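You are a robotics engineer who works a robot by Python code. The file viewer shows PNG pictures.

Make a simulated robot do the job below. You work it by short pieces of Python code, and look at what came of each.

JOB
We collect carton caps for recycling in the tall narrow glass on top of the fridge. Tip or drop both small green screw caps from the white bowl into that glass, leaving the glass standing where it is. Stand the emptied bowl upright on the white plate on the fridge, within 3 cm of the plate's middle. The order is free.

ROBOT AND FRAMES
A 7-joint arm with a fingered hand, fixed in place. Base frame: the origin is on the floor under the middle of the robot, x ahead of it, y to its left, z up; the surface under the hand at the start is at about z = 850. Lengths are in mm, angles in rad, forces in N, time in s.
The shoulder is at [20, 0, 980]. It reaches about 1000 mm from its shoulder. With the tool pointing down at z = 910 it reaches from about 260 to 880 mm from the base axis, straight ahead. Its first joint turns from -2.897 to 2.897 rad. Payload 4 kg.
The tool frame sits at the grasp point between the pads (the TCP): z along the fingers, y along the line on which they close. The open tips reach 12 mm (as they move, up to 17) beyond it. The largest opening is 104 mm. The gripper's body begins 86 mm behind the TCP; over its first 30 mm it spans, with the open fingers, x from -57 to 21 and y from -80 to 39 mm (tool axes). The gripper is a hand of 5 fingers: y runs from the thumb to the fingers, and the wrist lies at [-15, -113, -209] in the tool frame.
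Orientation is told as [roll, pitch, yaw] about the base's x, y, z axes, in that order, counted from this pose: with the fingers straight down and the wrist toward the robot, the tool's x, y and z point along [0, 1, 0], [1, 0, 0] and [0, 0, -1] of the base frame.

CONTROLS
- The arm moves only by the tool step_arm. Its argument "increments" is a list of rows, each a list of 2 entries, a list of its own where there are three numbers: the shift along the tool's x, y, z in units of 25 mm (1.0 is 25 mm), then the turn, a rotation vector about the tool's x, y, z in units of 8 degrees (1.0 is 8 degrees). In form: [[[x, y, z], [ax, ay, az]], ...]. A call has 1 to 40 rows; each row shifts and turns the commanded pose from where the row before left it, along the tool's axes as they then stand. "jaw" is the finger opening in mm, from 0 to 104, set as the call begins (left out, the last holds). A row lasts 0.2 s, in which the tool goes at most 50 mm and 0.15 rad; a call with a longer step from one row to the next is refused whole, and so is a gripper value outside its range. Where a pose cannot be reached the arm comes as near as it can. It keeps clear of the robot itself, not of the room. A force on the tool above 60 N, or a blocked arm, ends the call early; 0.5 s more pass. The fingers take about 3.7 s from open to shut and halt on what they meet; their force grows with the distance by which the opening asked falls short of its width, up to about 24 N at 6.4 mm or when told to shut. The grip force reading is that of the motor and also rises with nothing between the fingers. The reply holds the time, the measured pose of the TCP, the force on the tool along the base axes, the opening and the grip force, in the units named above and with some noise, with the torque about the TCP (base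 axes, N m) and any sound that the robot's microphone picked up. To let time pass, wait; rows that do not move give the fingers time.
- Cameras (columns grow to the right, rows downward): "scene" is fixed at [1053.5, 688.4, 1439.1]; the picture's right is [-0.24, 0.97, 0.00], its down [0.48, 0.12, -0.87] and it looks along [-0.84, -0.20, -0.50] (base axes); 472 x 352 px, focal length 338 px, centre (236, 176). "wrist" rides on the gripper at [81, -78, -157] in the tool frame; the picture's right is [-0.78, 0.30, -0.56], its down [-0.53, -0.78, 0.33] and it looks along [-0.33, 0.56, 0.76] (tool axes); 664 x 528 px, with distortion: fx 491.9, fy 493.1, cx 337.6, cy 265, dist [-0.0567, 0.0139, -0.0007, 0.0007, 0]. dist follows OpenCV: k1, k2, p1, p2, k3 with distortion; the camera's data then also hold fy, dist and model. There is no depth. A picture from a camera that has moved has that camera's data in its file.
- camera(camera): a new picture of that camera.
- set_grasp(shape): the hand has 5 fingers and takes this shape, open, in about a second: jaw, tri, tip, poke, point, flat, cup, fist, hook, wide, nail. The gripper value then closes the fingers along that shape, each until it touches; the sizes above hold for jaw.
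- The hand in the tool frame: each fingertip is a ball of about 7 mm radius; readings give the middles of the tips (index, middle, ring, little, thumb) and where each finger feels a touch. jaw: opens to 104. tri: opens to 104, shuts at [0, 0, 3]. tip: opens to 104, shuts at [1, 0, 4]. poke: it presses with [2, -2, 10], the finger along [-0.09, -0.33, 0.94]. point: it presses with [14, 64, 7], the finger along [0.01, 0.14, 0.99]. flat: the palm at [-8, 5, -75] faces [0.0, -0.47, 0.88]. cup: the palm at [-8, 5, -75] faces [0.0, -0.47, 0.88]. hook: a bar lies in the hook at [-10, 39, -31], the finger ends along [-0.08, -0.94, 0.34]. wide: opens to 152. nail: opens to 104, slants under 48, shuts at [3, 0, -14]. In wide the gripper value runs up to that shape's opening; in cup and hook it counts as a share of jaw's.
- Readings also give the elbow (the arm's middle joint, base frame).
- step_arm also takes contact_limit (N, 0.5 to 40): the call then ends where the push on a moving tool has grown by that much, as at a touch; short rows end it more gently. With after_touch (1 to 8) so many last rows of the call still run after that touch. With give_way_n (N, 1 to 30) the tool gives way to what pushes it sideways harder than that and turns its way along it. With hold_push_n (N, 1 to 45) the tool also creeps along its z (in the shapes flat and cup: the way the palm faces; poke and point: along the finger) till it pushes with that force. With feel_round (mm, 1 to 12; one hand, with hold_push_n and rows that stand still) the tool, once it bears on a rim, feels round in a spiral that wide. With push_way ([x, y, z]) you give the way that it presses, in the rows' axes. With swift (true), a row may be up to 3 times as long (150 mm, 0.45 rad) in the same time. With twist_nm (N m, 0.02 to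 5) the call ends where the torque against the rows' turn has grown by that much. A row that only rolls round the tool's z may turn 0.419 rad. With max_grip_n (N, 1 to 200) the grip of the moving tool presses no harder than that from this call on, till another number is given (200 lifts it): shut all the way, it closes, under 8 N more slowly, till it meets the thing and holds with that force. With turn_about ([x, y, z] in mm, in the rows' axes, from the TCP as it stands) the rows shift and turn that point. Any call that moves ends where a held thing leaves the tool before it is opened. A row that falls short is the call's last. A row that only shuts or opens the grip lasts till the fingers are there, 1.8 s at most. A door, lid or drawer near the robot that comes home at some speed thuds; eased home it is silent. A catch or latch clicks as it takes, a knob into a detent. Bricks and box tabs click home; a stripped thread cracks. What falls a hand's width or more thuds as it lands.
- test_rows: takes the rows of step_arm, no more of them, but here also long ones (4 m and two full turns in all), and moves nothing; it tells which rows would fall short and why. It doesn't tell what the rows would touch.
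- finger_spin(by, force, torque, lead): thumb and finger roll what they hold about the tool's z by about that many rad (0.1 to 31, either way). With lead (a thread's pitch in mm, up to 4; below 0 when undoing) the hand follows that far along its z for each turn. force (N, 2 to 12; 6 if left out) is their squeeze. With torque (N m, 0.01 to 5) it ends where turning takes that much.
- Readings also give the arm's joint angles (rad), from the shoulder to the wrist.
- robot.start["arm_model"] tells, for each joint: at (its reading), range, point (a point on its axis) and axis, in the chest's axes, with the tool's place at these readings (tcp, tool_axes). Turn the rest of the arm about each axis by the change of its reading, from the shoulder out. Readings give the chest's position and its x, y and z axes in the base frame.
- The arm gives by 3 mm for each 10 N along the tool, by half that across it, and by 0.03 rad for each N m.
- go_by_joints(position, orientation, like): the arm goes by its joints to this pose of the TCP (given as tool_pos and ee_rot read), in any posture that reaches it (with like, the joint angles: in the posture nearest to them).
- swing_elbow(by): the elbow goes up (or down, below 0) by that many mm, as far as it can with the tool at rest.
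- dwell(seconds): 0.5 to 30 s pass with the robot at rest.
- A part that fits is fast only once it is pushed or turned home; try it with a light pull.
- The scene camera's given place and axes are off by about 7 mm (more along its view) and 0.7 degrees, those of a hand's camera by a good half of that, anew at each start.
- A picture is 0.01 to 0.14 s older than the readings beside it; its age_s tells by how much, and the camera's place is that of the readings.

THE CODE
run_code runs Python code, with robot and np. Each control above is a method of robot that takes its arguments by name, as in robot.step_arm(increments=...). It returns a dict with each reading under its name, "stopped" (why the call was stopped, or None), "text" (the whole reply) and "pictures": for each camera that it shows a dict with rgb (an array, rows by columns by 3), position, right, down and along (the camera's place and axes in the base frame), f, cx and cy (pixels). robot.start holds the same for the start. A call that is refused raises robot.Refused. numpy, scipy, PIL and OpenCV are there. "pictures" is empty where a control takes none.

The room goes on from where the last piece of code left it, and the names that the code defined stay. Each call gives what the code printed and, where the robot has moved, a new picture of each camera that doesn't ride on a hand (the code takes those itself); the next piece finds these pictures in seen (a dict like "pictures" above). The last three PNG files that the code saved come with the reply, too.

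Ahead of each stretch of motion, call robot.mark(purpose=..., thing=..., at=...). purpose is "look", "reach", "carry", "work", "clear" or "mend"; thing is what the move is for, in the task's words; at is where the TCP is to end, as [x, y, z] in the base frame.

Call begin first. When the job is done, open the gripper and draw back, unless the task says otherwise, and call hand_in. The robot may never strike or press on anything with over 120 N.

Request:
begin()

```text
The code runs in /workdir/runs/start0.
t: 0.0
tool_pos: [250.2, 352.1, 1230.0]
ee_rot: [0.002, -0.001, 0.002]
force: [-0.1, -0.4, 0.2]
wrist_torque: [0.03, -0.02, 0.0]
width: 103.7
gripper_force: 0.1
shape: jaw
fingertips: [[6.5, 57.8, 3.1], [-11.2, 59.1, 3.8], [-27.8, 58.5, -0.1], [-42.9, 57.2, -19.4], [0.2, -58.9, 2.7]]
joint angles: [0.363, -0.278, 1.255, 1.401, -0.244, 1.426, 0.922]
elbow: [-75.8, 35.1, 1345.9]
chest position: [-0.5, 0.3, 980.0]
chest axes: [[1.0, 0.0004, 0.0], [-0.0004, 1.0, 0.0], [0.0, 0.0, 1.0]]
at 0 s; pictures: scene
```

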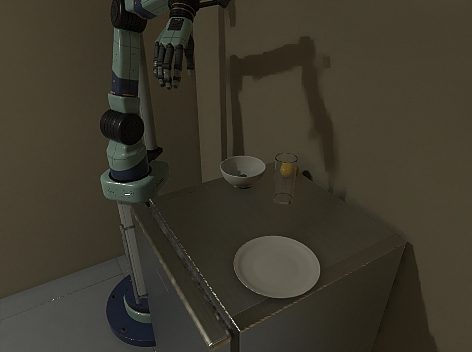

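```python
from PIL import Image
import cv2, json
print({k:(v if k not in('pictures',) else None) for k,v in robot.start.items()})
s=robot.camera(camera='scene'); w=robot.camera(camera='wrist')
S0=s['pictures']['scene']; W0=w['pictures']['wrist']
print({k:v for k,v in S0.items() if k!='rgb'})
print({k:v for k,v in W0.items() if k!='rgb'})
def gam(im,g=0.7):
    return (255*(np.asarray(im)/255.)**g).astype(np.uint8)
Image.fromarray(gam(S0['rgb'])).resize((1416,1056),Image.BICUBIC).save('s0.png')
Image.fromarray(gam(W0['rgb'])).resize((1328,1056),Image.BICUBIC).save('w0.png')
```

```text
{'stopped': None, 'text': 't: 0.0\ntool_pos: [250.2, 352.1, 1230.0]\nee_rot: [0.002, -0.001, 0.002]\nforce: [-0.1, -0.4, 0.2]\nwrist_torque: [0.03, -0.02, 0.0]\nwidth: 103.7\ngripper_force: 0.1\nshape: jaw\nfingertips: [[6.5, 57.8, 3.1], [-11.2, 59.1, 3.8], [-27.8, 58.5, -0.1], [-42.9, 57.2, -19.4], [0.2, -58.9, 2.7]]\njoint angles: [0.363, -0.278, 1.255, 1.401, -0.244, 1.426, 0.922]\nelbow: [-75.8, 35.1, 1345.9]\nchest position: [-0.5, 0.3, 980.0]\nchest axes: [[1.0, 0.0004, 0.0], [-0.0004, 1.0, 0.0], [0.0, 0.0, 1.0]]', 't': 0.0, 'tool_pos': [250.2, 352.1, 1230.0], 'ee_rot': [0.002, -0.001, 0.002], 'force': [-0.1, -0.4, 0.2], 'wrist_torque': [0.03, -0.02, 0.0], 'width': 103.7, 'gripper_force': 0.1, 'shape': 'jaw', 'fingertips': [[6.5, 57.8, 3.1], [-11.2, 59.1, 3.8], [-27.8, 58.5, -0.1], [-42.9, 57.2, -19.4], [0.2, -58.9, 2.7]], 'joint angles': [0.363, -0.278, 1.255, 1.401, -0.244, 1.426, 0.922], 'elbow': [-75.8, 35.1, 1345.9], 'chest position': [-0.5, 0.3, 980.0], 'chest axes': [[1.0, 0.0004, 0.0], [-0.0004, 1.0, 0.0], [0.0, 0.0, 1.0]], 'pictures': None, 'arm_model': {'at': [0.36303, -0.27803, 1.25489, 1.4015, -0.244, 1.42576, 0.92066], 'range': [[-2.86234, 2.86234], [-1.46608, 2.05949],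 [-2.56563, 2.56563], [0.03491, 2.6529], [-2.86234, 2.86234], [-2.00713, 2.00713], [-3.00197, 3.00197]], 'point': [[20.0, 0.0, -190.0], [20.0, 0.0, 0.0], [-9.2, 11.1, 109.6], [-77.5, 37.0, 365.4], [-8.8, 132.8, 395.3], [137.1, 336.4, 458.9], [179.3, 336.5, 403.1]], 'axis': [[0.0, 0.0, -1.0], [0.3551, 0.9348, 0.0], [-0.2565, 0.0974, 0.9616], [-0.7442, 0.615, -0.2608], [0.5647, 0.7877, 0.2461], [-0.6359, 0.6054, -0.4786], [0.6021, 0.0013, -0.7984]], 'slides': [False, False, False, False, False, False, False], 'tcp': [250.6, 351.7, 249.8], 'tool_axes': [[-0.0006, 1.0, 0.0012], [1.0, 0.0006, 0.0004], [0.0004, 0.0012, -1.0]]}}
{'position': array([1053.5,  688.4, 1439.1]), 'right': array([-0.236 ,  0.9718,  0.    ]), 'down': array([ 0.4837,  0.1175, -0.8673]), 'along': array([-0.8428, -0.2047, -0.4977]), 'f': 338.1, 'cx': 236.0, 'cy': 176.0, 'age_s': 0.045}
{'position': array([ 172.8,  433.4, 1386.8]), 'right': array([ 0.2973, -0.7762,  0.5561]), 'down': array([-0.7762, -0.5357, -0.3328]), 'along': array([ 0.5561, -0.3326, -0.7616]), 'f': 491.9, 'cx': 337.6, 'cy': 265.0, 'fy': 493.1, 'dist': array([-0.0567,  0.0139, -0.0007,  0.0007,  0.    ]), 'model': 'radial', 'age_s': 0.041}
at 0 s; pictures: s0.png, w0.png
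```

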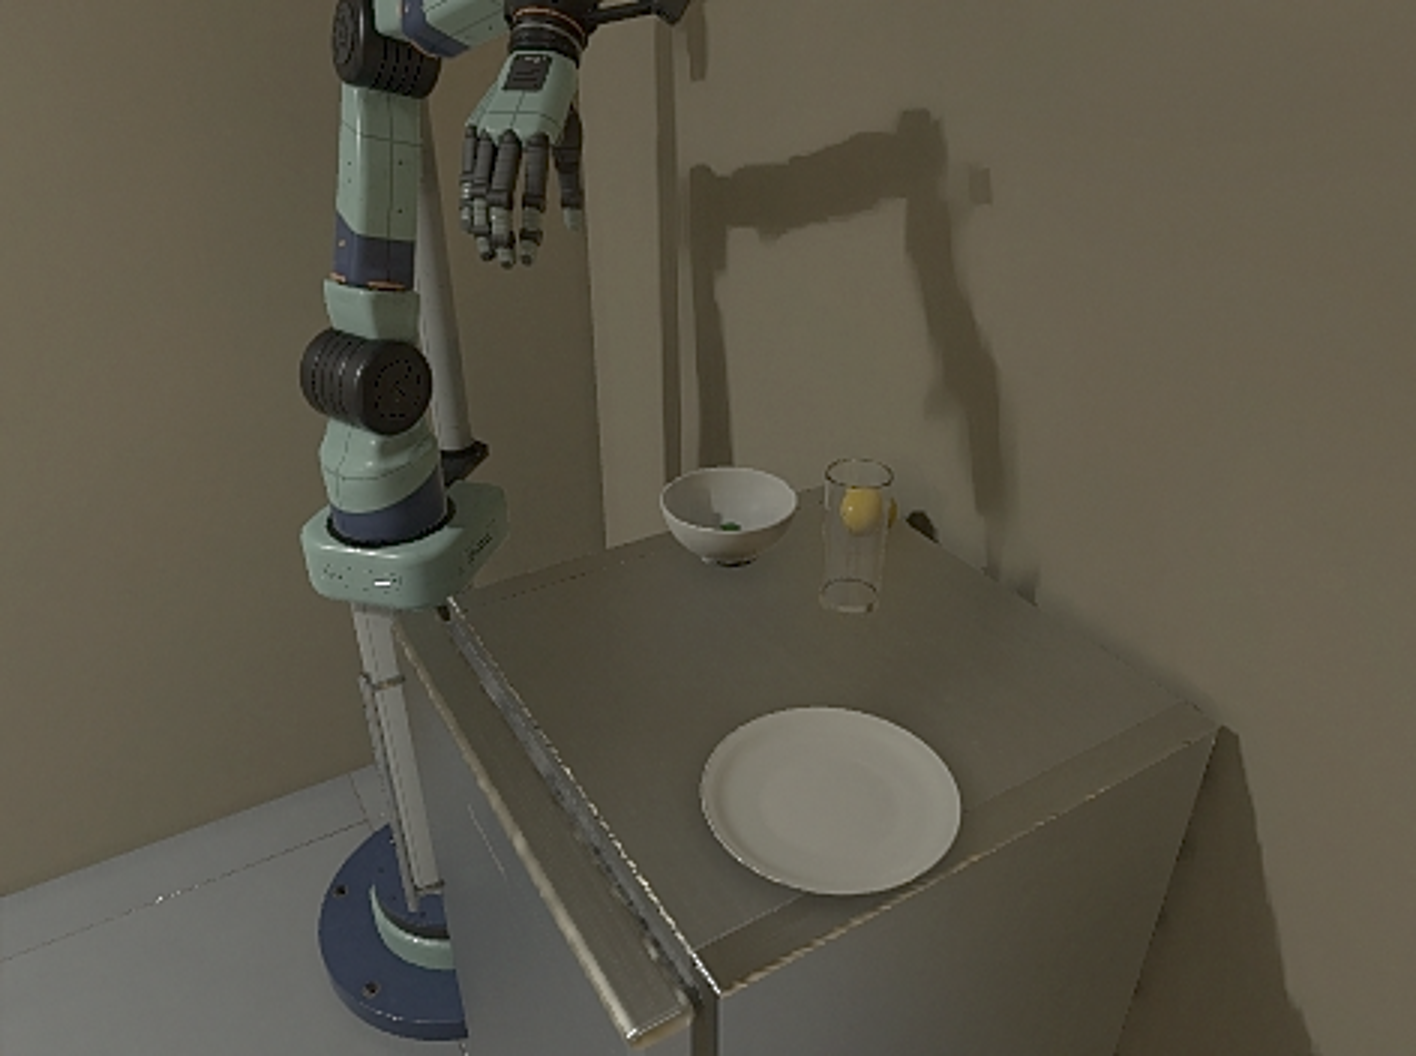

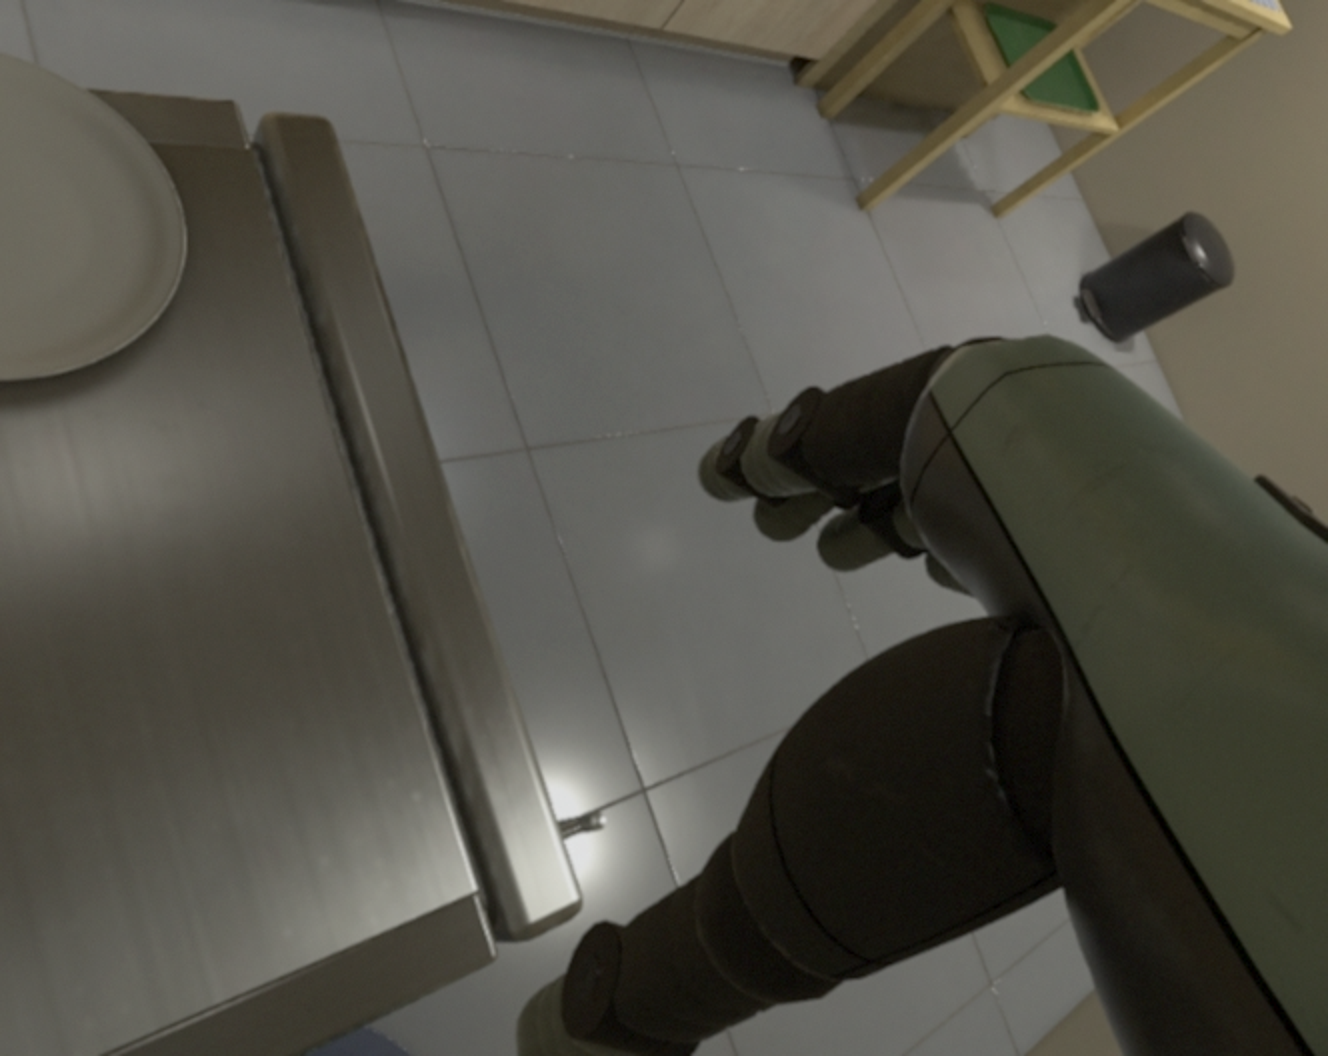

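```python
def avgpic(cam,n=8):
    ps=[robot.camera(camera=cam)['pictures'][cam] for i in range(n)]
    p=dict(ps[-1]); p['rgb']=np.mean([q['rgb'].astype(float) for q in ps],0)
    for k in ('position','right','down','along'):
        p[k]=np.mean([q[k] for q in ps],0)
    return p
S0=avgpic('scene',10)
def crop(p,x0,y0,x1,y1,k,name,g=0.7,pts=None,grid=10):
    im=gam(p['rgb'][y0:y1,x0:x1],g)
    im=cv2.resize(im,None,fx=k,fy=k,interpolation=cv2.INTER_CUBIC)
    im=np.ascontiguousarray(im)
    if grid:
        for x in range((x0//grid+1)*grid,x1,grid):
            X=int((x-x0+.5)*k); cv2.line(im,(X,0),(X,8),(255,255,0),1); cv2.putText(im,str(x),(X-12,20),0,.4,(255,255,0),1)
        for y in range((y0//grid+1)*grid,y1,grid):
            Y=int((y-y0+.5)*k); cv2.line(im,(0,Y),(8,Y),(255,255,0),1); cv2.putText(im,str(y),(10,Y+4),0,.4,(255,255,0),1)
    if pts is not None:
        for q in pts:
            cv2.circle(im,(int((q[0]-x0+.5)*k),int((q[1]-y0+.5)*k)),1,(255,0,0),-1)
    Image.fromarray(im).save(name)
def ray(p,u,v):
    if 'dist' in p:
        K=np.array([[p['f'],0,p['cx']],[0,p['fy'],p['cy']],[0,0,1]])
        x,y=cv2.undistortPoints(np.array([[[u,v]]],float),K,np.array(p['dist']))[0,0]
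    else:
        x,y=(u-p['cx'])/p['f'],(v-p['cy'])/p['f']
    d=x*p['right']+y*p['down']+p['along']
    return np.array(p['position']),d/np.linalg.norm(d)
def onz(p,u,v,z):
    o,d=ray(p,u,v); return o+d*(z-o[2])/d[2]
def proj(p,P):
    P=np.atleast_2d(P)-p['position']
    X=np.stack([P@p['right'],P@p['down'],P@p['along']],1)
    if 'dist' in p:
        K=np.array([[p['f'],0,p['cx']],[0,p['fy'],p['cy']],[0,0,1]])
        return cv2.projectPoints(X,np.zeros(3),np.zeros(3),K,np.array(p['dist']))[0][:,0]
    return np.stack([X[:,0]/X[:,2]*p['f']+p['cx'],X[:,1]/X[:,2]*p['f']+p['cy']],1)
crop(S0,210,140,320,215,12,'a.png')
crop(S0,200,220,340,352,8,'b.png')
for n,(u,v) in dict(bowlfoot=(243,186),glassfoot=(283,199),plate=(276.5,266),c1=(239.5,331),c2=(406,242),c3=(149,199),lemon=(288,174)).items():
    print(n,onz(S0,u,v,850).round())
print(onz(W0,247,478,850),onz(W0,117,50,850))
```

```text
bowlfoot [115. 485. 850.]
glassfoot [162. 623. 850.]
plate [453. 642. 850.]
c1 [643. 596. 850.]
c2 [288. 959. 850.]
c3 [261. 216. 850.]
lemon [ -1. 622. 850.]
[258.13286845 209.28486754 850.        ] [645.86397549 595.06741865 850.        ]
at 0 s; pictures: a.png, b.png
```

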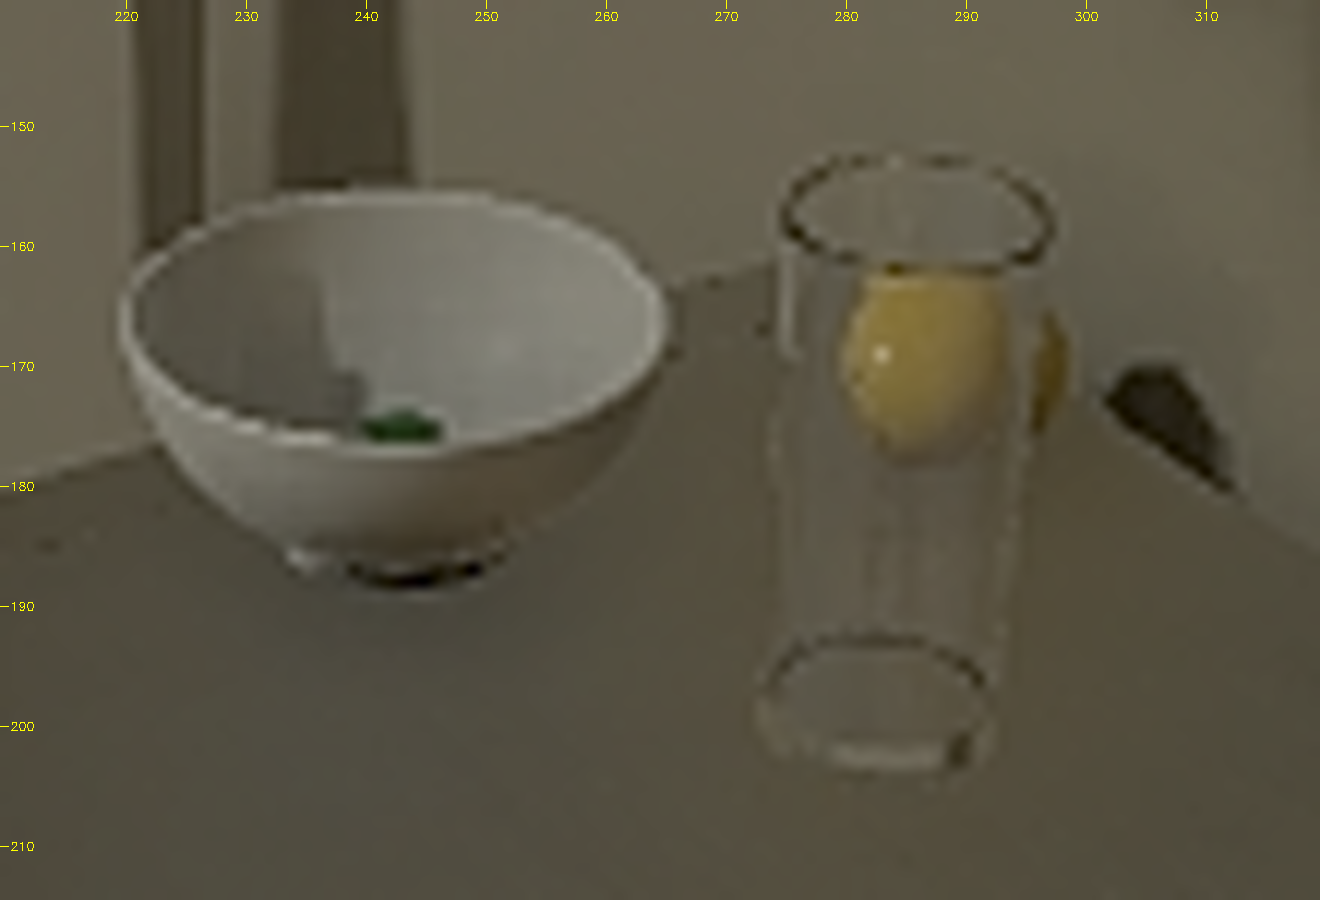

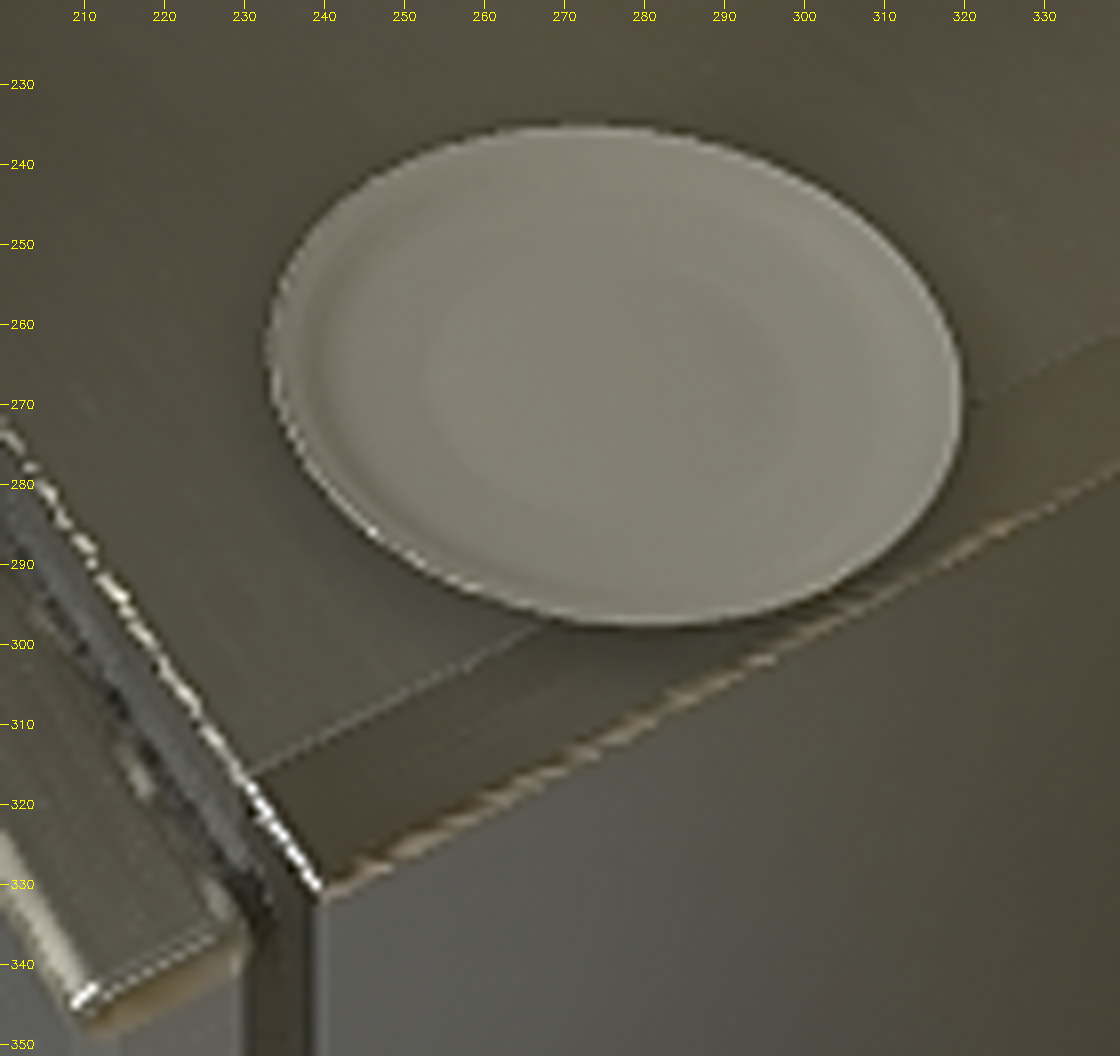

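```python
from scipy.spatial.transform import Rotation as Rot, Slerp
from scipy.optimize import least_squares
from scipy.interpolate import CubicSpline, PchipInterpolator
R0=np.array([[0,1,0],[1,0,0],[0,0,-1.]]).T
def RR(r,p,y): return Rot.from_euler('xyz',[r,p,y]).as_matrix()@R0
def rpy(R): return Rot.from_matrix(R@R0.T).as_euler('xyz')
def circ(c,r,n=360):
    t=np.linspace(0,2*np.pi,n,endpoint=False); return np.stack([c[0]+r*np.cos(t),c[1]+r*np.sin(t),np.full(n,c[2])],1)
def fitc(p,px,z):
    P=np.array([onz(p,u,v,z) for u,v in px])[:,:2]
    f=lambda a:np.linalg.norm(P-a[:2],axis=1)-a[2]
    s=least_squares(f,[*P.mean(0),30]); return s.x.round(1),np.abs(s.fun).max().round(1)
def un(pts,x0,y0,k): return [(x/k+x0-.5,y/k+y0-.5) for x,y in pts]
bowlS=un([(118,315),(668,320),(390,187),(400,458),(200,225),(580,222),(200,413),(600,410)],210,140,12)
footS=un([(287,555),(410,590),(505,560),(350,582),(470,582)],210,140,12)
grimS=un([(782,215),(1056,222),(920,156),(920,272),(830,168),(1010,175),(820,252),(1020,262)],210,140,12)
gfootS=un([(756,715),(995,715),(880,772),(790,755),(965,762)],210,140,12)
plateS=un([(266,350),(963,395),(580,125),(650,626),(370,532),(880,545),(360,190),(860,215)],200,220,8)
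print('foot',fitc(S0,footS,850),'gfoot',fitc(S0,gfootS,850))
for z in(905,910,915,920,925): print(z,fitc(S0,bowlS,z))
for z in(980,990,1000,1010): print(z,fitc(S0,grimS,z))
for z in(860,870,880): print(z,fitc(S0,plateS,z), fitc(W0,un([(0,55),(90,92),(150,147),(187,235),(160,320),(90,366),(10,381)],0,0,2),z))

cmdP=np.array([250.3,352.,1230.]); cmdR=RR(0,0,0)
def rows_from(poses,P,R):
    rows=[]
    for p,r in poses:
        rows.append([list(R.T@(p-P)/25.),list(Rot.from_matrix(R.T@r).as_rotvec()/np.radians(8))]); P,R=p,r
    return rows
def path(wps,v=30,w=0.11,P=None,R=None,nmin=3):
    # smooth path through waypoints [(p,R)], eased at both ends; v mm/row, w rad/row at peak
    P=cmdP if P is None else P; R=cmdR if R is None else R
    ps=np.array([P]+[np.array(a[0],float) for a in wps]); Rs=Rot.from_matrix([R]+[a[1] for a in wps])
    d=[max(np.linalg.norm(ps[i+1]-ps[i])/v,(Rs[i].inv()*Rs[i+1]).magnitude()/w,1e-3) for i in range(len(ps)-1)]
    s=np.r_[0,np.cumsum(d)]
    f=PchipInterpolator(s,ps); sl=Slerp(s,Rs)
    n=max(nmin,int(np.ceil(s[-1]))+2)
    while True:
        wts=np.minimum(1,np.minimum(np.arange(n)+1,n-np.arange(n))/3.)
        ss=np.minimum(np.cumsum(wts)/wts.sum()*s[-1],s[-1])
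        poses=[(f(t),sl(t).as_matrix()) for t in ss]
        rows=rows_from(poses,P,R)
        if max(np.linalg.norm(r[0]) for r in rows)*25<min(48,1.3*v) and max(np.linalg.norm(r[1]) for r in rows)*np.radians(8)<0.148: break
        n+=1
    return poses,rows
def show(r):
    print(r['text'])
def go(wps,v=30,w=0.11,still=0,quiet=False,**kw):
    global cmdP,cmdR,last
    poses,rows=path(wps,v,w)
    rows=rows+[[[0,0,0],[0,0,0]]]*still
    last=r=robot.step_arm(increments=rows,**kw)
    if r['stopped']:
        cmdP=np.array(r['tool_pos']); cmdR=RR(*r['ee_rot'])
    else: cmdP,cmdR=poses[-1]
    if not quiet: show(r)
    print('cmd',cmdP.round(1),rpy(cmdR).round(3),'rows',len(rows),'stopped',r['stopped'])
    return r
def test(wps,**k):
    print(robot.test_rows(increments=path(wps,**k)[1])['text'])
test([((108,470,1070),RR(0,0,np.radians(55)))])
```

```text
foot (array([ 96.8, 479.8,  35.8]), np.float64(1.0)) gfoot (array([158.7, 620.6,  31.8]), np.float64(1.5))
905 (array([ 75.9, 472.8,  78.1]), np.float64(2.6))
910 (array([ 85. , 474.8,  77.4]), np.float64(2.6))
915 (array([ 94.2, 476.8,  76.7]), np.float64(2.5))
920 (array([103.3, 478.8,  75.9]), np.float64(2.5))
925 (array([112.5, 480.9,  75.2]), np.float64(2.5))
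980 (array([130.1, 619.8,  33.7]), np.float64(1.6))
990 (array([150.2, 621.3,  32.9]), np.float64(1.6))
1000 (array([170.3, 622.8,  32.2]), np.float64(1.6))
1010 (array([190.5, 624.3,  31.5]), np.float64(1.5))
860 (array([453.6, 640.2, 101.7]), np.float64(1.8)) (array([473.9, 642. , 102. ]), np.float64(1.1))
870 (array([464. , 641. ,  99.9]), np.float64(1.8)) (array([468.2, 638. , 100.1]), np.float64(1.1))
880 (array([474.3, 641.8,  98.2]), np.float64(1.7)) (array([462.5, 634. ,  98.2]), np.float64(1.1))
every row is in reach
fingertips at the last pose, as now bent (base frame): [[137.0, 521.0, 1067.0], [151.0, 512.0, 1066.0], [165.0, 502.0, 1070.0], [176.0, 492.0, 1089.0], [74.0, 421.0, 1068.0]]
at 0 s; pictures: scene
```

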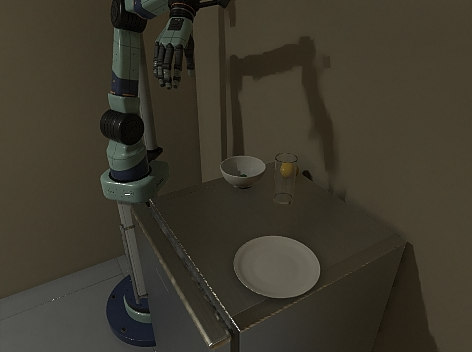

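```python
robot.mark(purpose='reach',thing='green screw caps in the white bowl',at=[100,475,1040])
r=go([((100,475,1040),RR(0,0,np.radians(60)))],v=36,w=0.135)
W1=avgpic('wrist',5)
Image.fromarray(gam(W1['rgb'])).resize((1328,1056),Image.BICUBIC).save('w1.png')
```

```text
t: 2.9
tool_pos: [100.3, 477.6, 1039.0]
ee_rot: [0.001, 0.004, 1.045]
force: [0.9, -0.1, -0.6]
wrist_torque: [0.02, -0.01, 0.02]
width: 103.7
gripper_force: 0.1
shape: jaw
fingertips: [[6.5, 57.8, 3.1], [-11.2, 59.1, 3.8], [-27.8, 58.5, -0.1], [-42.9, 57.2, -19.4], [0.2, -58.9, 2.7]]
joint angles: [-0.241, 0.093, 1.295, 1.841, -0.539, 0.75, 0.764]
elbow: [58.0, 9.2, 1358.1]
joints allow a turn about the tool's z of: [2.094, -2.793]
chest position: [-0.5, 0.3, 980.0]
chest axes: [[1.0, 0.0, 0.0], [0.0, 1.0, 0.0], [0.0, 0.0, 1.0]]
cmd [ 100.  475. 1040.] [0.    0.    1.047] rows 10 stopped None
at 3 s; pictures: scene, w1.png
```

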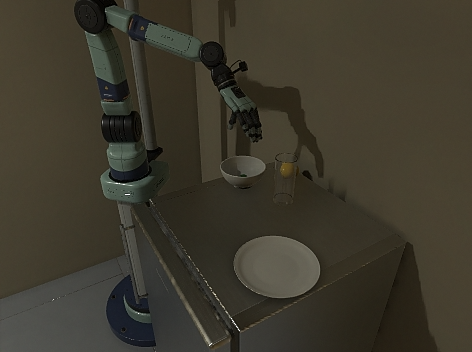

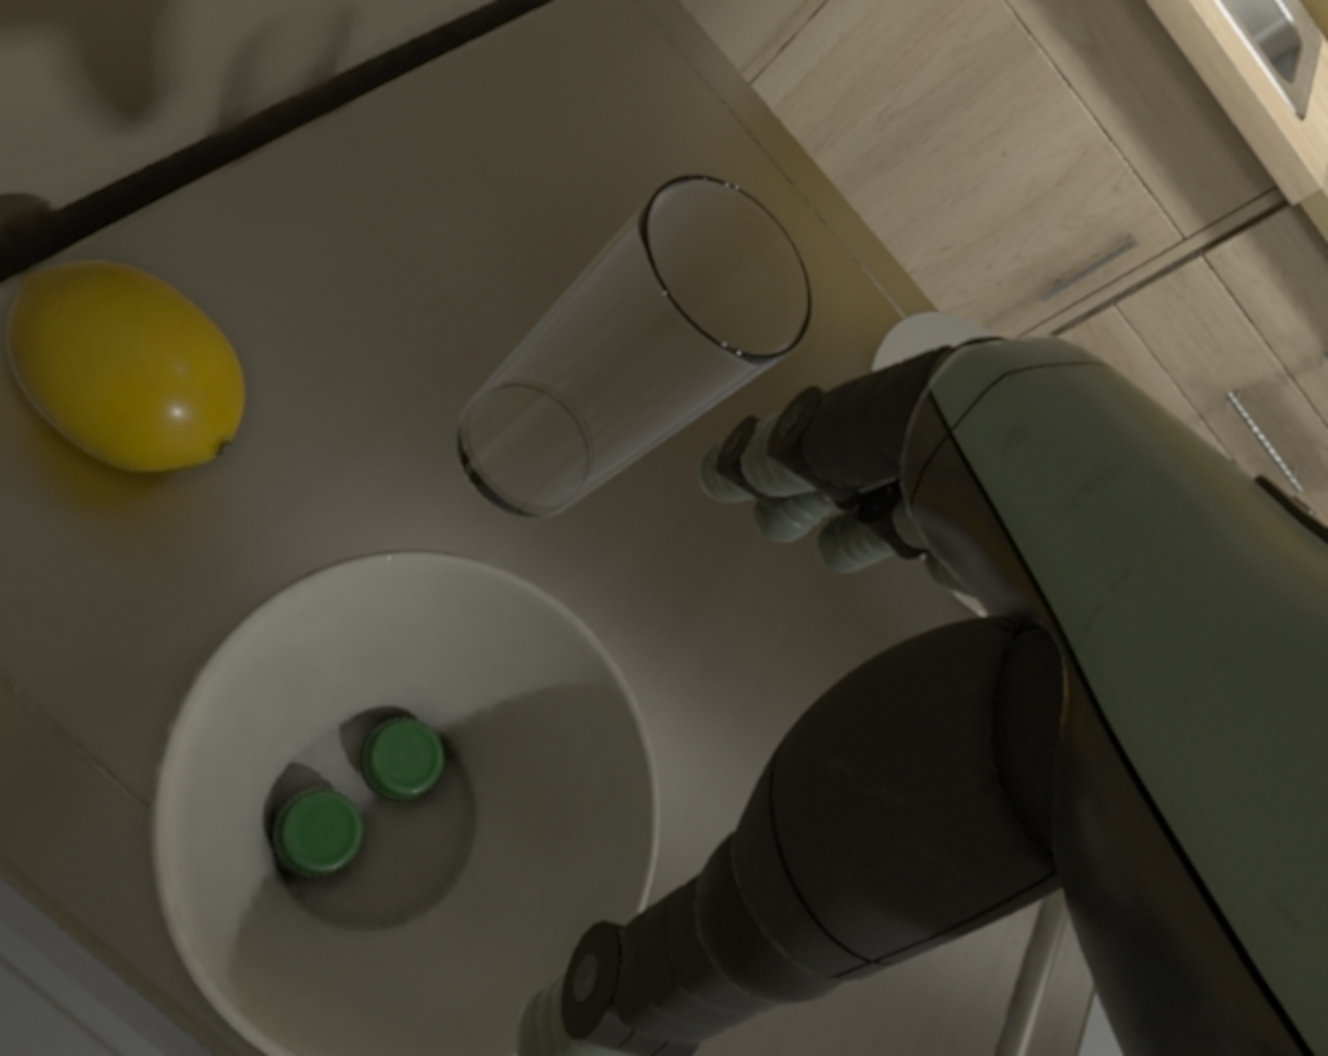

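```python
W1=avgpic('wrist',8)
print({k:v for k,v in W1.items() if k!='rgb'})
crop(W1,115,335,255,475,8,'a.png')
crop(W1,215,75,420,270,6,'b.png')
bowlW=un([(415,550),(300,574),(210,655),(165,760),(152,850),(178,960),(245,1045),(520,577),(610,660),(652,760),(658,850)],0,0,2)
grimW=un([(700,176),(660,188),(640,230),(662,292),(712,342),(765,360),(800,342),(812,300),(790,238),(745,192)],0,0,2)
gfootW=un([(457,440),(465,472),(495,505),(535,517),(565,508)],0,0,2)
floorW=un([(477,820),(465,770),(462,880),(420,920),(370,930),(320,918),(285,885),(320,735)],0,0,2)
for z in(905,910,915,920,925): print(z,fitc(W1,bowlW,z))
for z in(980,990,1000,1010): print(z,fitc(W1,grimW,z))
print(fitc(W1,gfootW,850))
for z in(855,860,865): print(z,fitc(W1,floorW,z))
print(onz(W1,62,183,880),onz(W1,25,103,850),onz(W1,250,0,850),onz(W1,5,140,850),onz(W1,278,0,850))
```

```text
{'position': array([  -7.2,  450.8, 1195.5]), 'right': array([ 0.8208, -0.1316,  0.5559]), 'down': array([ 0.0722, -0.9414, -0.3294]), 'along': array([ 0.5667,  0.3105, -0.7632]), 'f': 491.9, 'cx': 337.6, 'cy': 265.0, 'fy': 493.1, 'dist': array([-0.0567,  0.0139, -0.0007,  0.0007,  0.    ]), 'model': 'radial', 'age_s': 0.042}
905 (array([106.5, 475. ,  79. ]), np.float64(1.7))
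910 (array([104.6, 474.5,  77.6]), np.float64(1.7))
915 (array([102.6, 474.1,  76.3]), np.float64(1.7))
920 (array([100.6, 473.7,  74.9]), np.float64(1.6))
925 (array([ 98.7, 473.3,  73.6]), np.float64(1.6))
980 (array([191.9, 637.9,  36.1]), np.float64(1.0))
990 (array([182.6, 629.2,  34.4]), np.float64(1.0))
1000 (array([173.4, 620.5,  32.7]), np.float64(0.9))
1010 (array([164.2, 611.8,  31. ]), np.float64(0.9))
(array([174.4, 621.7,  30. ]), np.float64(0.2))
855 (array([104.5, 474.2,  35.5]), np.float64(0.7))
860 (array([102.9, 473.9,  35. ]), np.float64(0.7))
865 (array([101.2, 473.5,  34.5]), np.float64(0.7))
[ 19.12102625 618.55104129 880.        ] [ -5.18699122 693.75006819 850.        ] [183.92092122 879.45379065 850.        ] [-14.73178259 660.88556916 850.        ] [218.5853641  896.24605809 850.        ]
at 3 s; pictures: a.png, b.png
```

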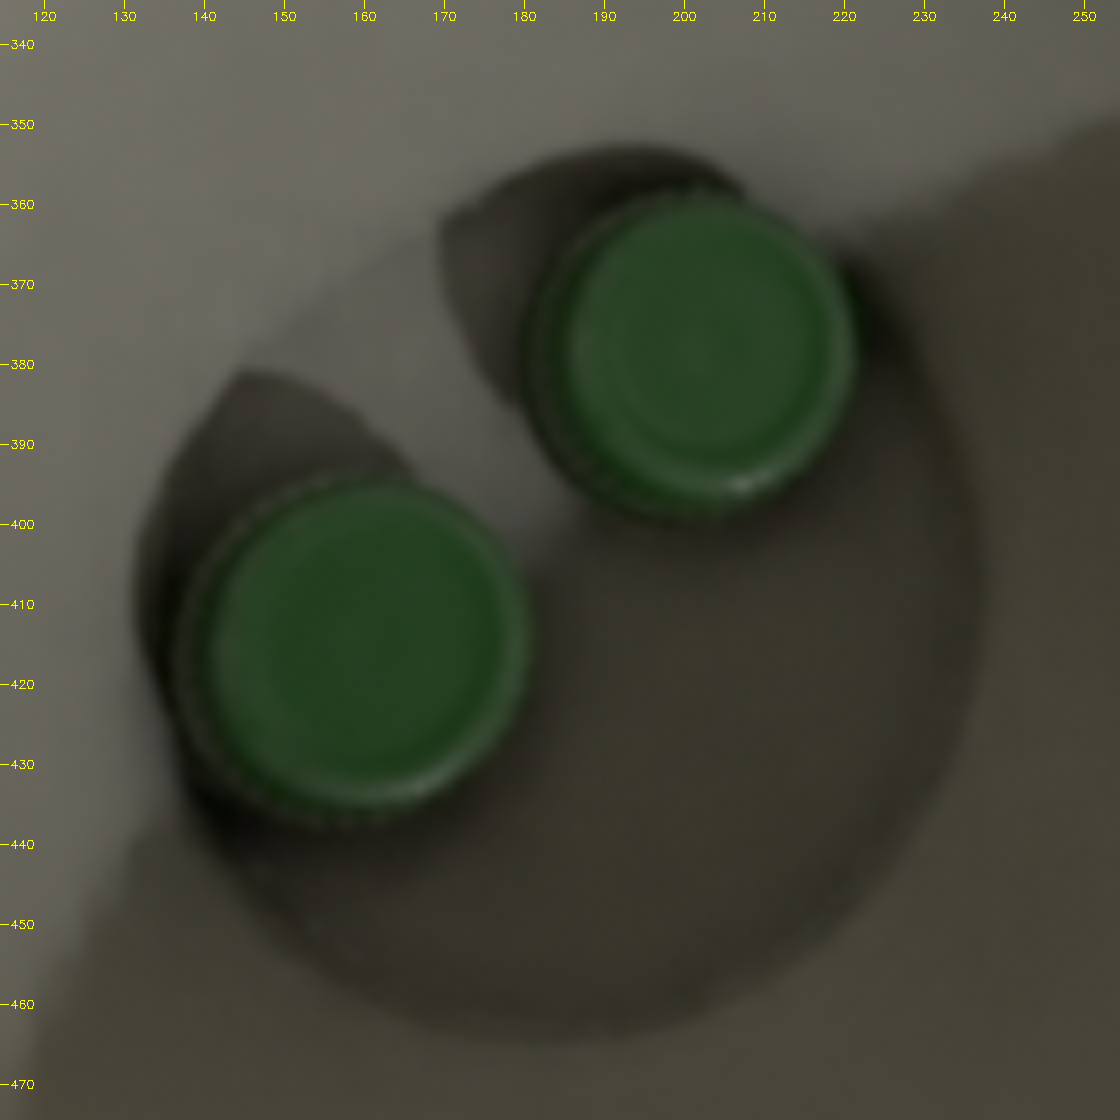

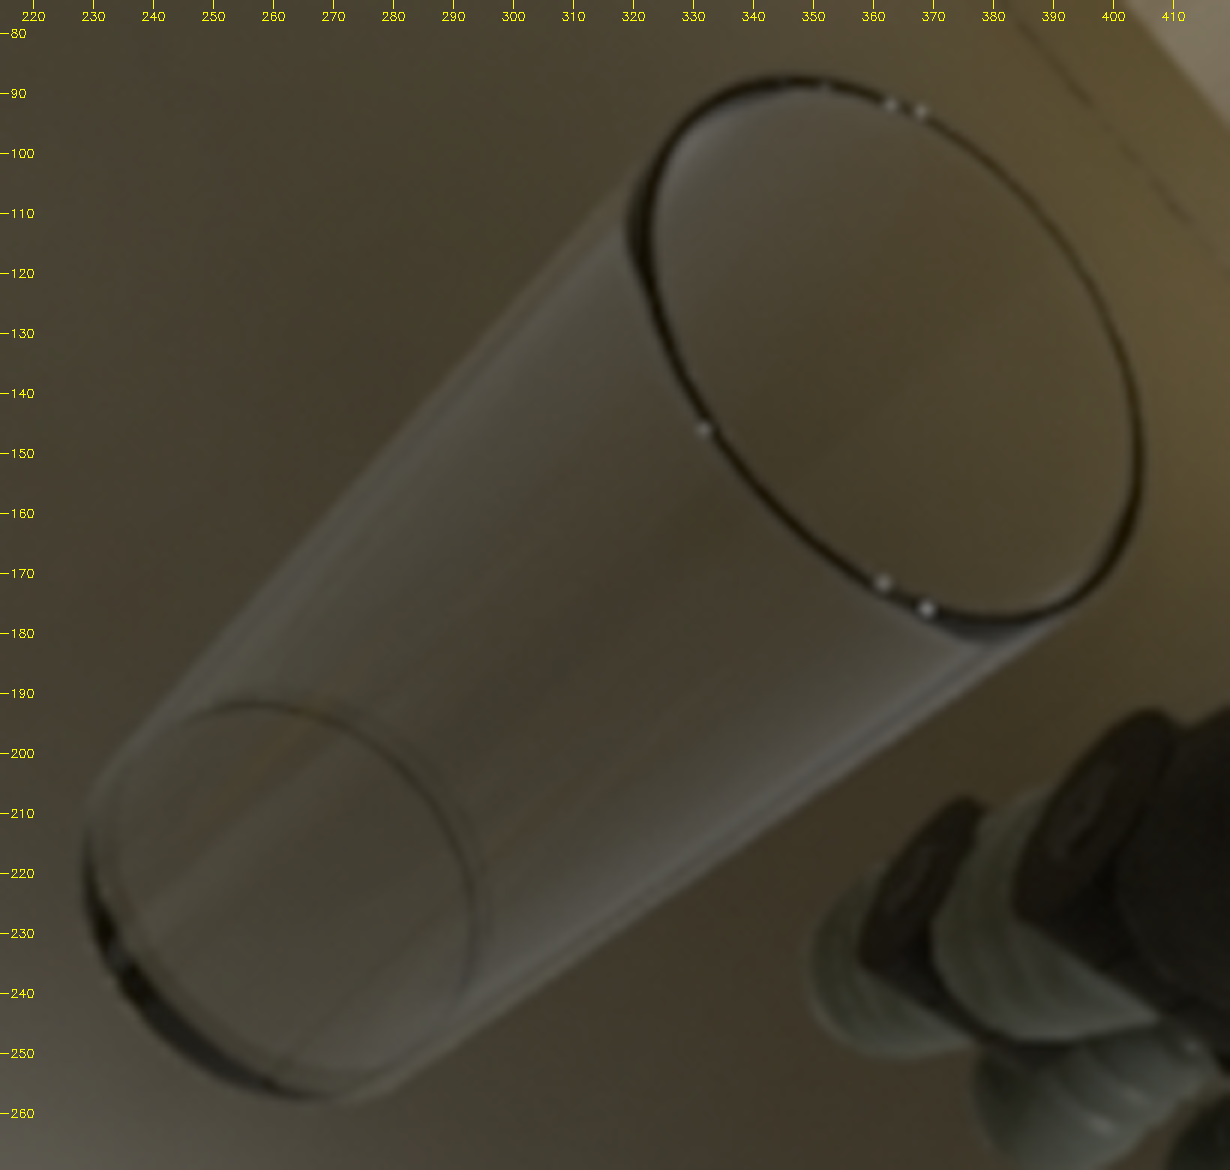

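```python
capA=un([(565,350),(590,250),(690,192),(790,222),(850,300),(852,400),(790,478),(710,502),(610,455)],115,335,8)
capB=un([(208,655),(245,550),(350,482),(460,502),(525,590),(520,700),(450,780),(360,808),(250,760)],115,335,8)
capAb=un([(520,370),(535,290),(535,440),(590,505),(660,527)],115,335,8)
for z in (868,872,876): print(z,fitc(W1,capA,z),fitc(W1,capB,z))
for z in (856,860,864): print(z,fitc(W1,capAb,z))
print('scene cap top',proj(S0,[[70,467,872],[70,467,876],[98,490,872],[98,490,876]]))
def tips(r):
    return np.array(r['tool_pos'])+np.array(r['fingertips'])@RR(*r['ee_rot']).T
def ballpts(p,c,rad=7):
    d=c-p['position']; d/=np.linalg.norm(d); a=np.cross(d,[0,0,1.]); a/=np.linalg.norm(a); b=np.cross(d,a)
    t=np.linspace(0,2*np.pi,40); return proj(p,c+rad*(np.outer(np.cos(t),a)+np.outer(np.sin(t),b)))
T=cmdP+np.array(r['fingertips'])@cmdR.T
crop(W1,230,180,520,528,3,'a.png',pts=np.vstack([ballpts(W1,t) for t in T]),grid=20)
robot.mark(purpose='reach',thing='first green screw cap',at=[83,471,875])
r=robot.set_grasp(shape='tip'); show(r)
W2=avgpic('wrist',4)
T=cmdP+np.array(r['fingertips'])@cmdR.T
crop(W2,0,0,664,528,2,'b.png',pts=np.vstack([ballpts(W2,t) for t in T]),grid=50)
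```

```text
868 (array([111. , 493.7,  12.9]), np.float64(0.4)) (array([ 82. , 471.9,  12.6]), np.float64(0.1))
872 (array([109.6, 493.2,  12.7]), np.float64(0.3)) (array([ 80.9, 471.6,  12.4]), np.float64(0.1))
876 (array([108.2, 492.6,  12.6]), np.float64(0.3)) (array([ 79.8, 471.3,  12.3]), np.float64(0.1))
856 (array([112.1, 493.8,  14. ]), np.float64(0.2))
860 (array([110.7, 493.3,  13.9]), np.float64(0.2))
864 (array([109.3, 492.8,  13.7]), np.float64(0.2))
scene cap top [[240.95531098 173.10927816]
 [240.96385606 172.08829699]
 [245.79783535 177.90559351]
 [245.81515569 176.86742841]]
t: 3.8
tool_pos: [100.5, 477.6, 1039.3]
ee_rot: [-0.001, 0.003, 1.043]
force: [-0.4, -0.2, -0.3]
wrist_torque: [-0.02, -0.01, -0.02]
width: 103.5
gripper_force: 0.0
shape: tip
fingertips: [[-0.5, 57.8, 3.1], [-9.0, -3.8, -46.4], [-24.7, -6.3, -53.4], [-37.1, -9.4, -56.6], [0.2, -58.9, 2.7]]
joint angles: [-0.239, 0.091, 1.295, 1.841, -0.538, 0.75, 0.763]
elbow: [53.0, 10.1, 1357.2]
chest position: [-0.5, 0.3, 980.0]
chest axes: [[1.0, 0.0, 0.0], [0.0, 1.0, 0.0], [0.0, 0.0, 1.0]]
at 4 s; pictures: scene, a.png, b.png
```

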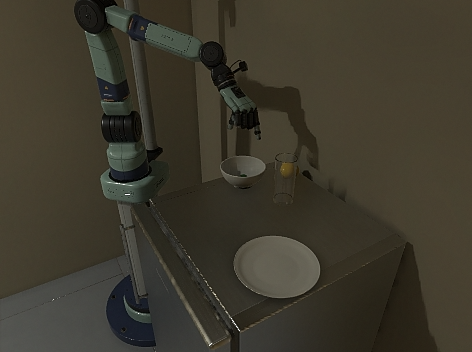

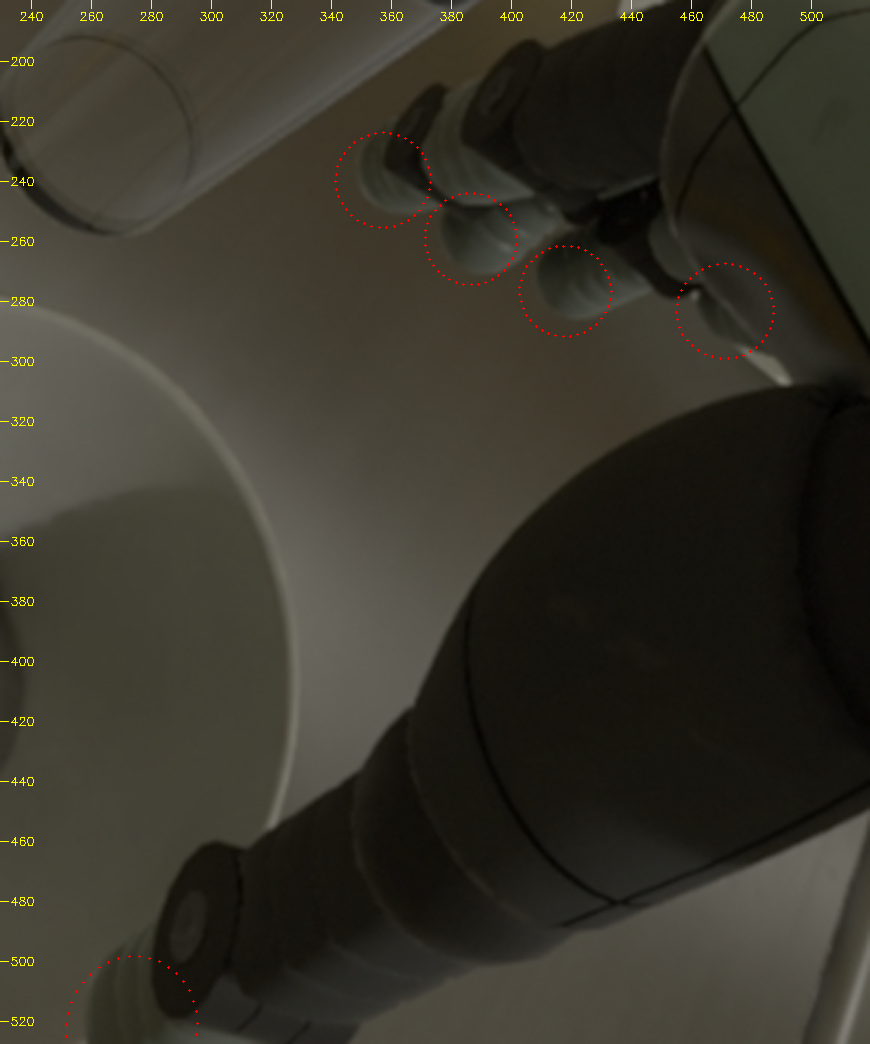

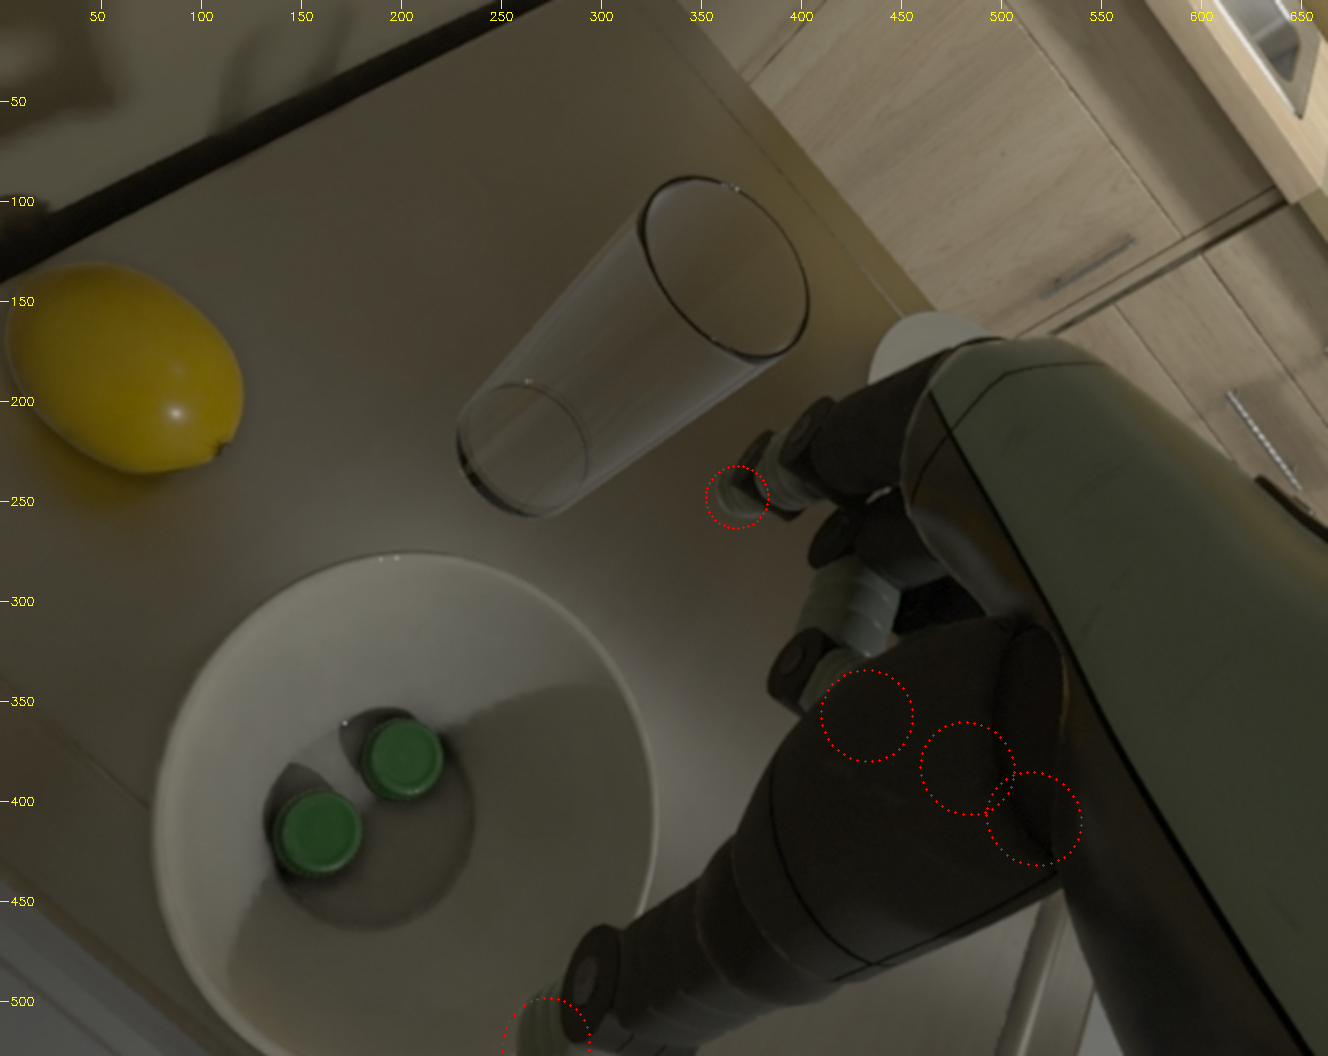

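```python
D=np.radians
def wpic(name,r=None,box=(0,0,664,528),k=2,extra=None,n=5,grid=50):
    r=last if r is None else r
    W=avgpic('wrist',n)
    pts=np.vstack([ballpts(W,t) for t in tips(r)[[0,4]]]+([] if extra is None else [proj(W,e) for e in extra]))
    crop(W,*box,k,name,pts=pts,grid=grid); return W
robot.mark(purpose='reach',thing='first green screw cap',at=[81,472,874])
r=go([((81,470,908),RR(0,0,D(96)))],v=18,w=0.09,jaw=39)
W3=wpic('a.png',extra=[circ((80.9,471.6,872),12.4,40),circ((109.6,493.2,872),12.6,40),circ((102.9,473.9,860),35,60),circ((102.6,474.1,915),76.3,120)])
crop(W3,180,250,400,470,5,'b.png')
```

```text
t: 6.4
tool_pos: [81.1, 469.1, 906.6]
ee_rot: [-0.001, 0.0, 1.674]
force: [-0.7, -0.9, -0.3]
wrist_torque: [0.0, 0.01, -0.01]
width: 38.5
gripper_force: 0.1
shape: tip
fingertips: [[0.6, 26.3, 3.7], [-8.3, -4.0, -47.6], [-24.8, -7.3, -55.1], [-35.0, -7.7, -62.3], [-0.2, -26.8, 3.1]]
joint angles: [-0.276, 0.466, 1.265, 2.054, -0.761, 0.375, 0.321]
elbow: [183.2, 47.7, 1320.6]
joints allow a turn about the tool's z of: [3.84, -3.316]
chest position: [-0.5, 0.3, 980.0]
chest axes: [[1.0, 0.0, 0.0], [0.0, 1.0, 0.0], [0.0, 0.0, 1.0]]
cmd [ 81. 470. 908.] [0.    0.    1.676] rows 10 stopped None
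at 6 s; pictures: scene, a.png, b.png
```

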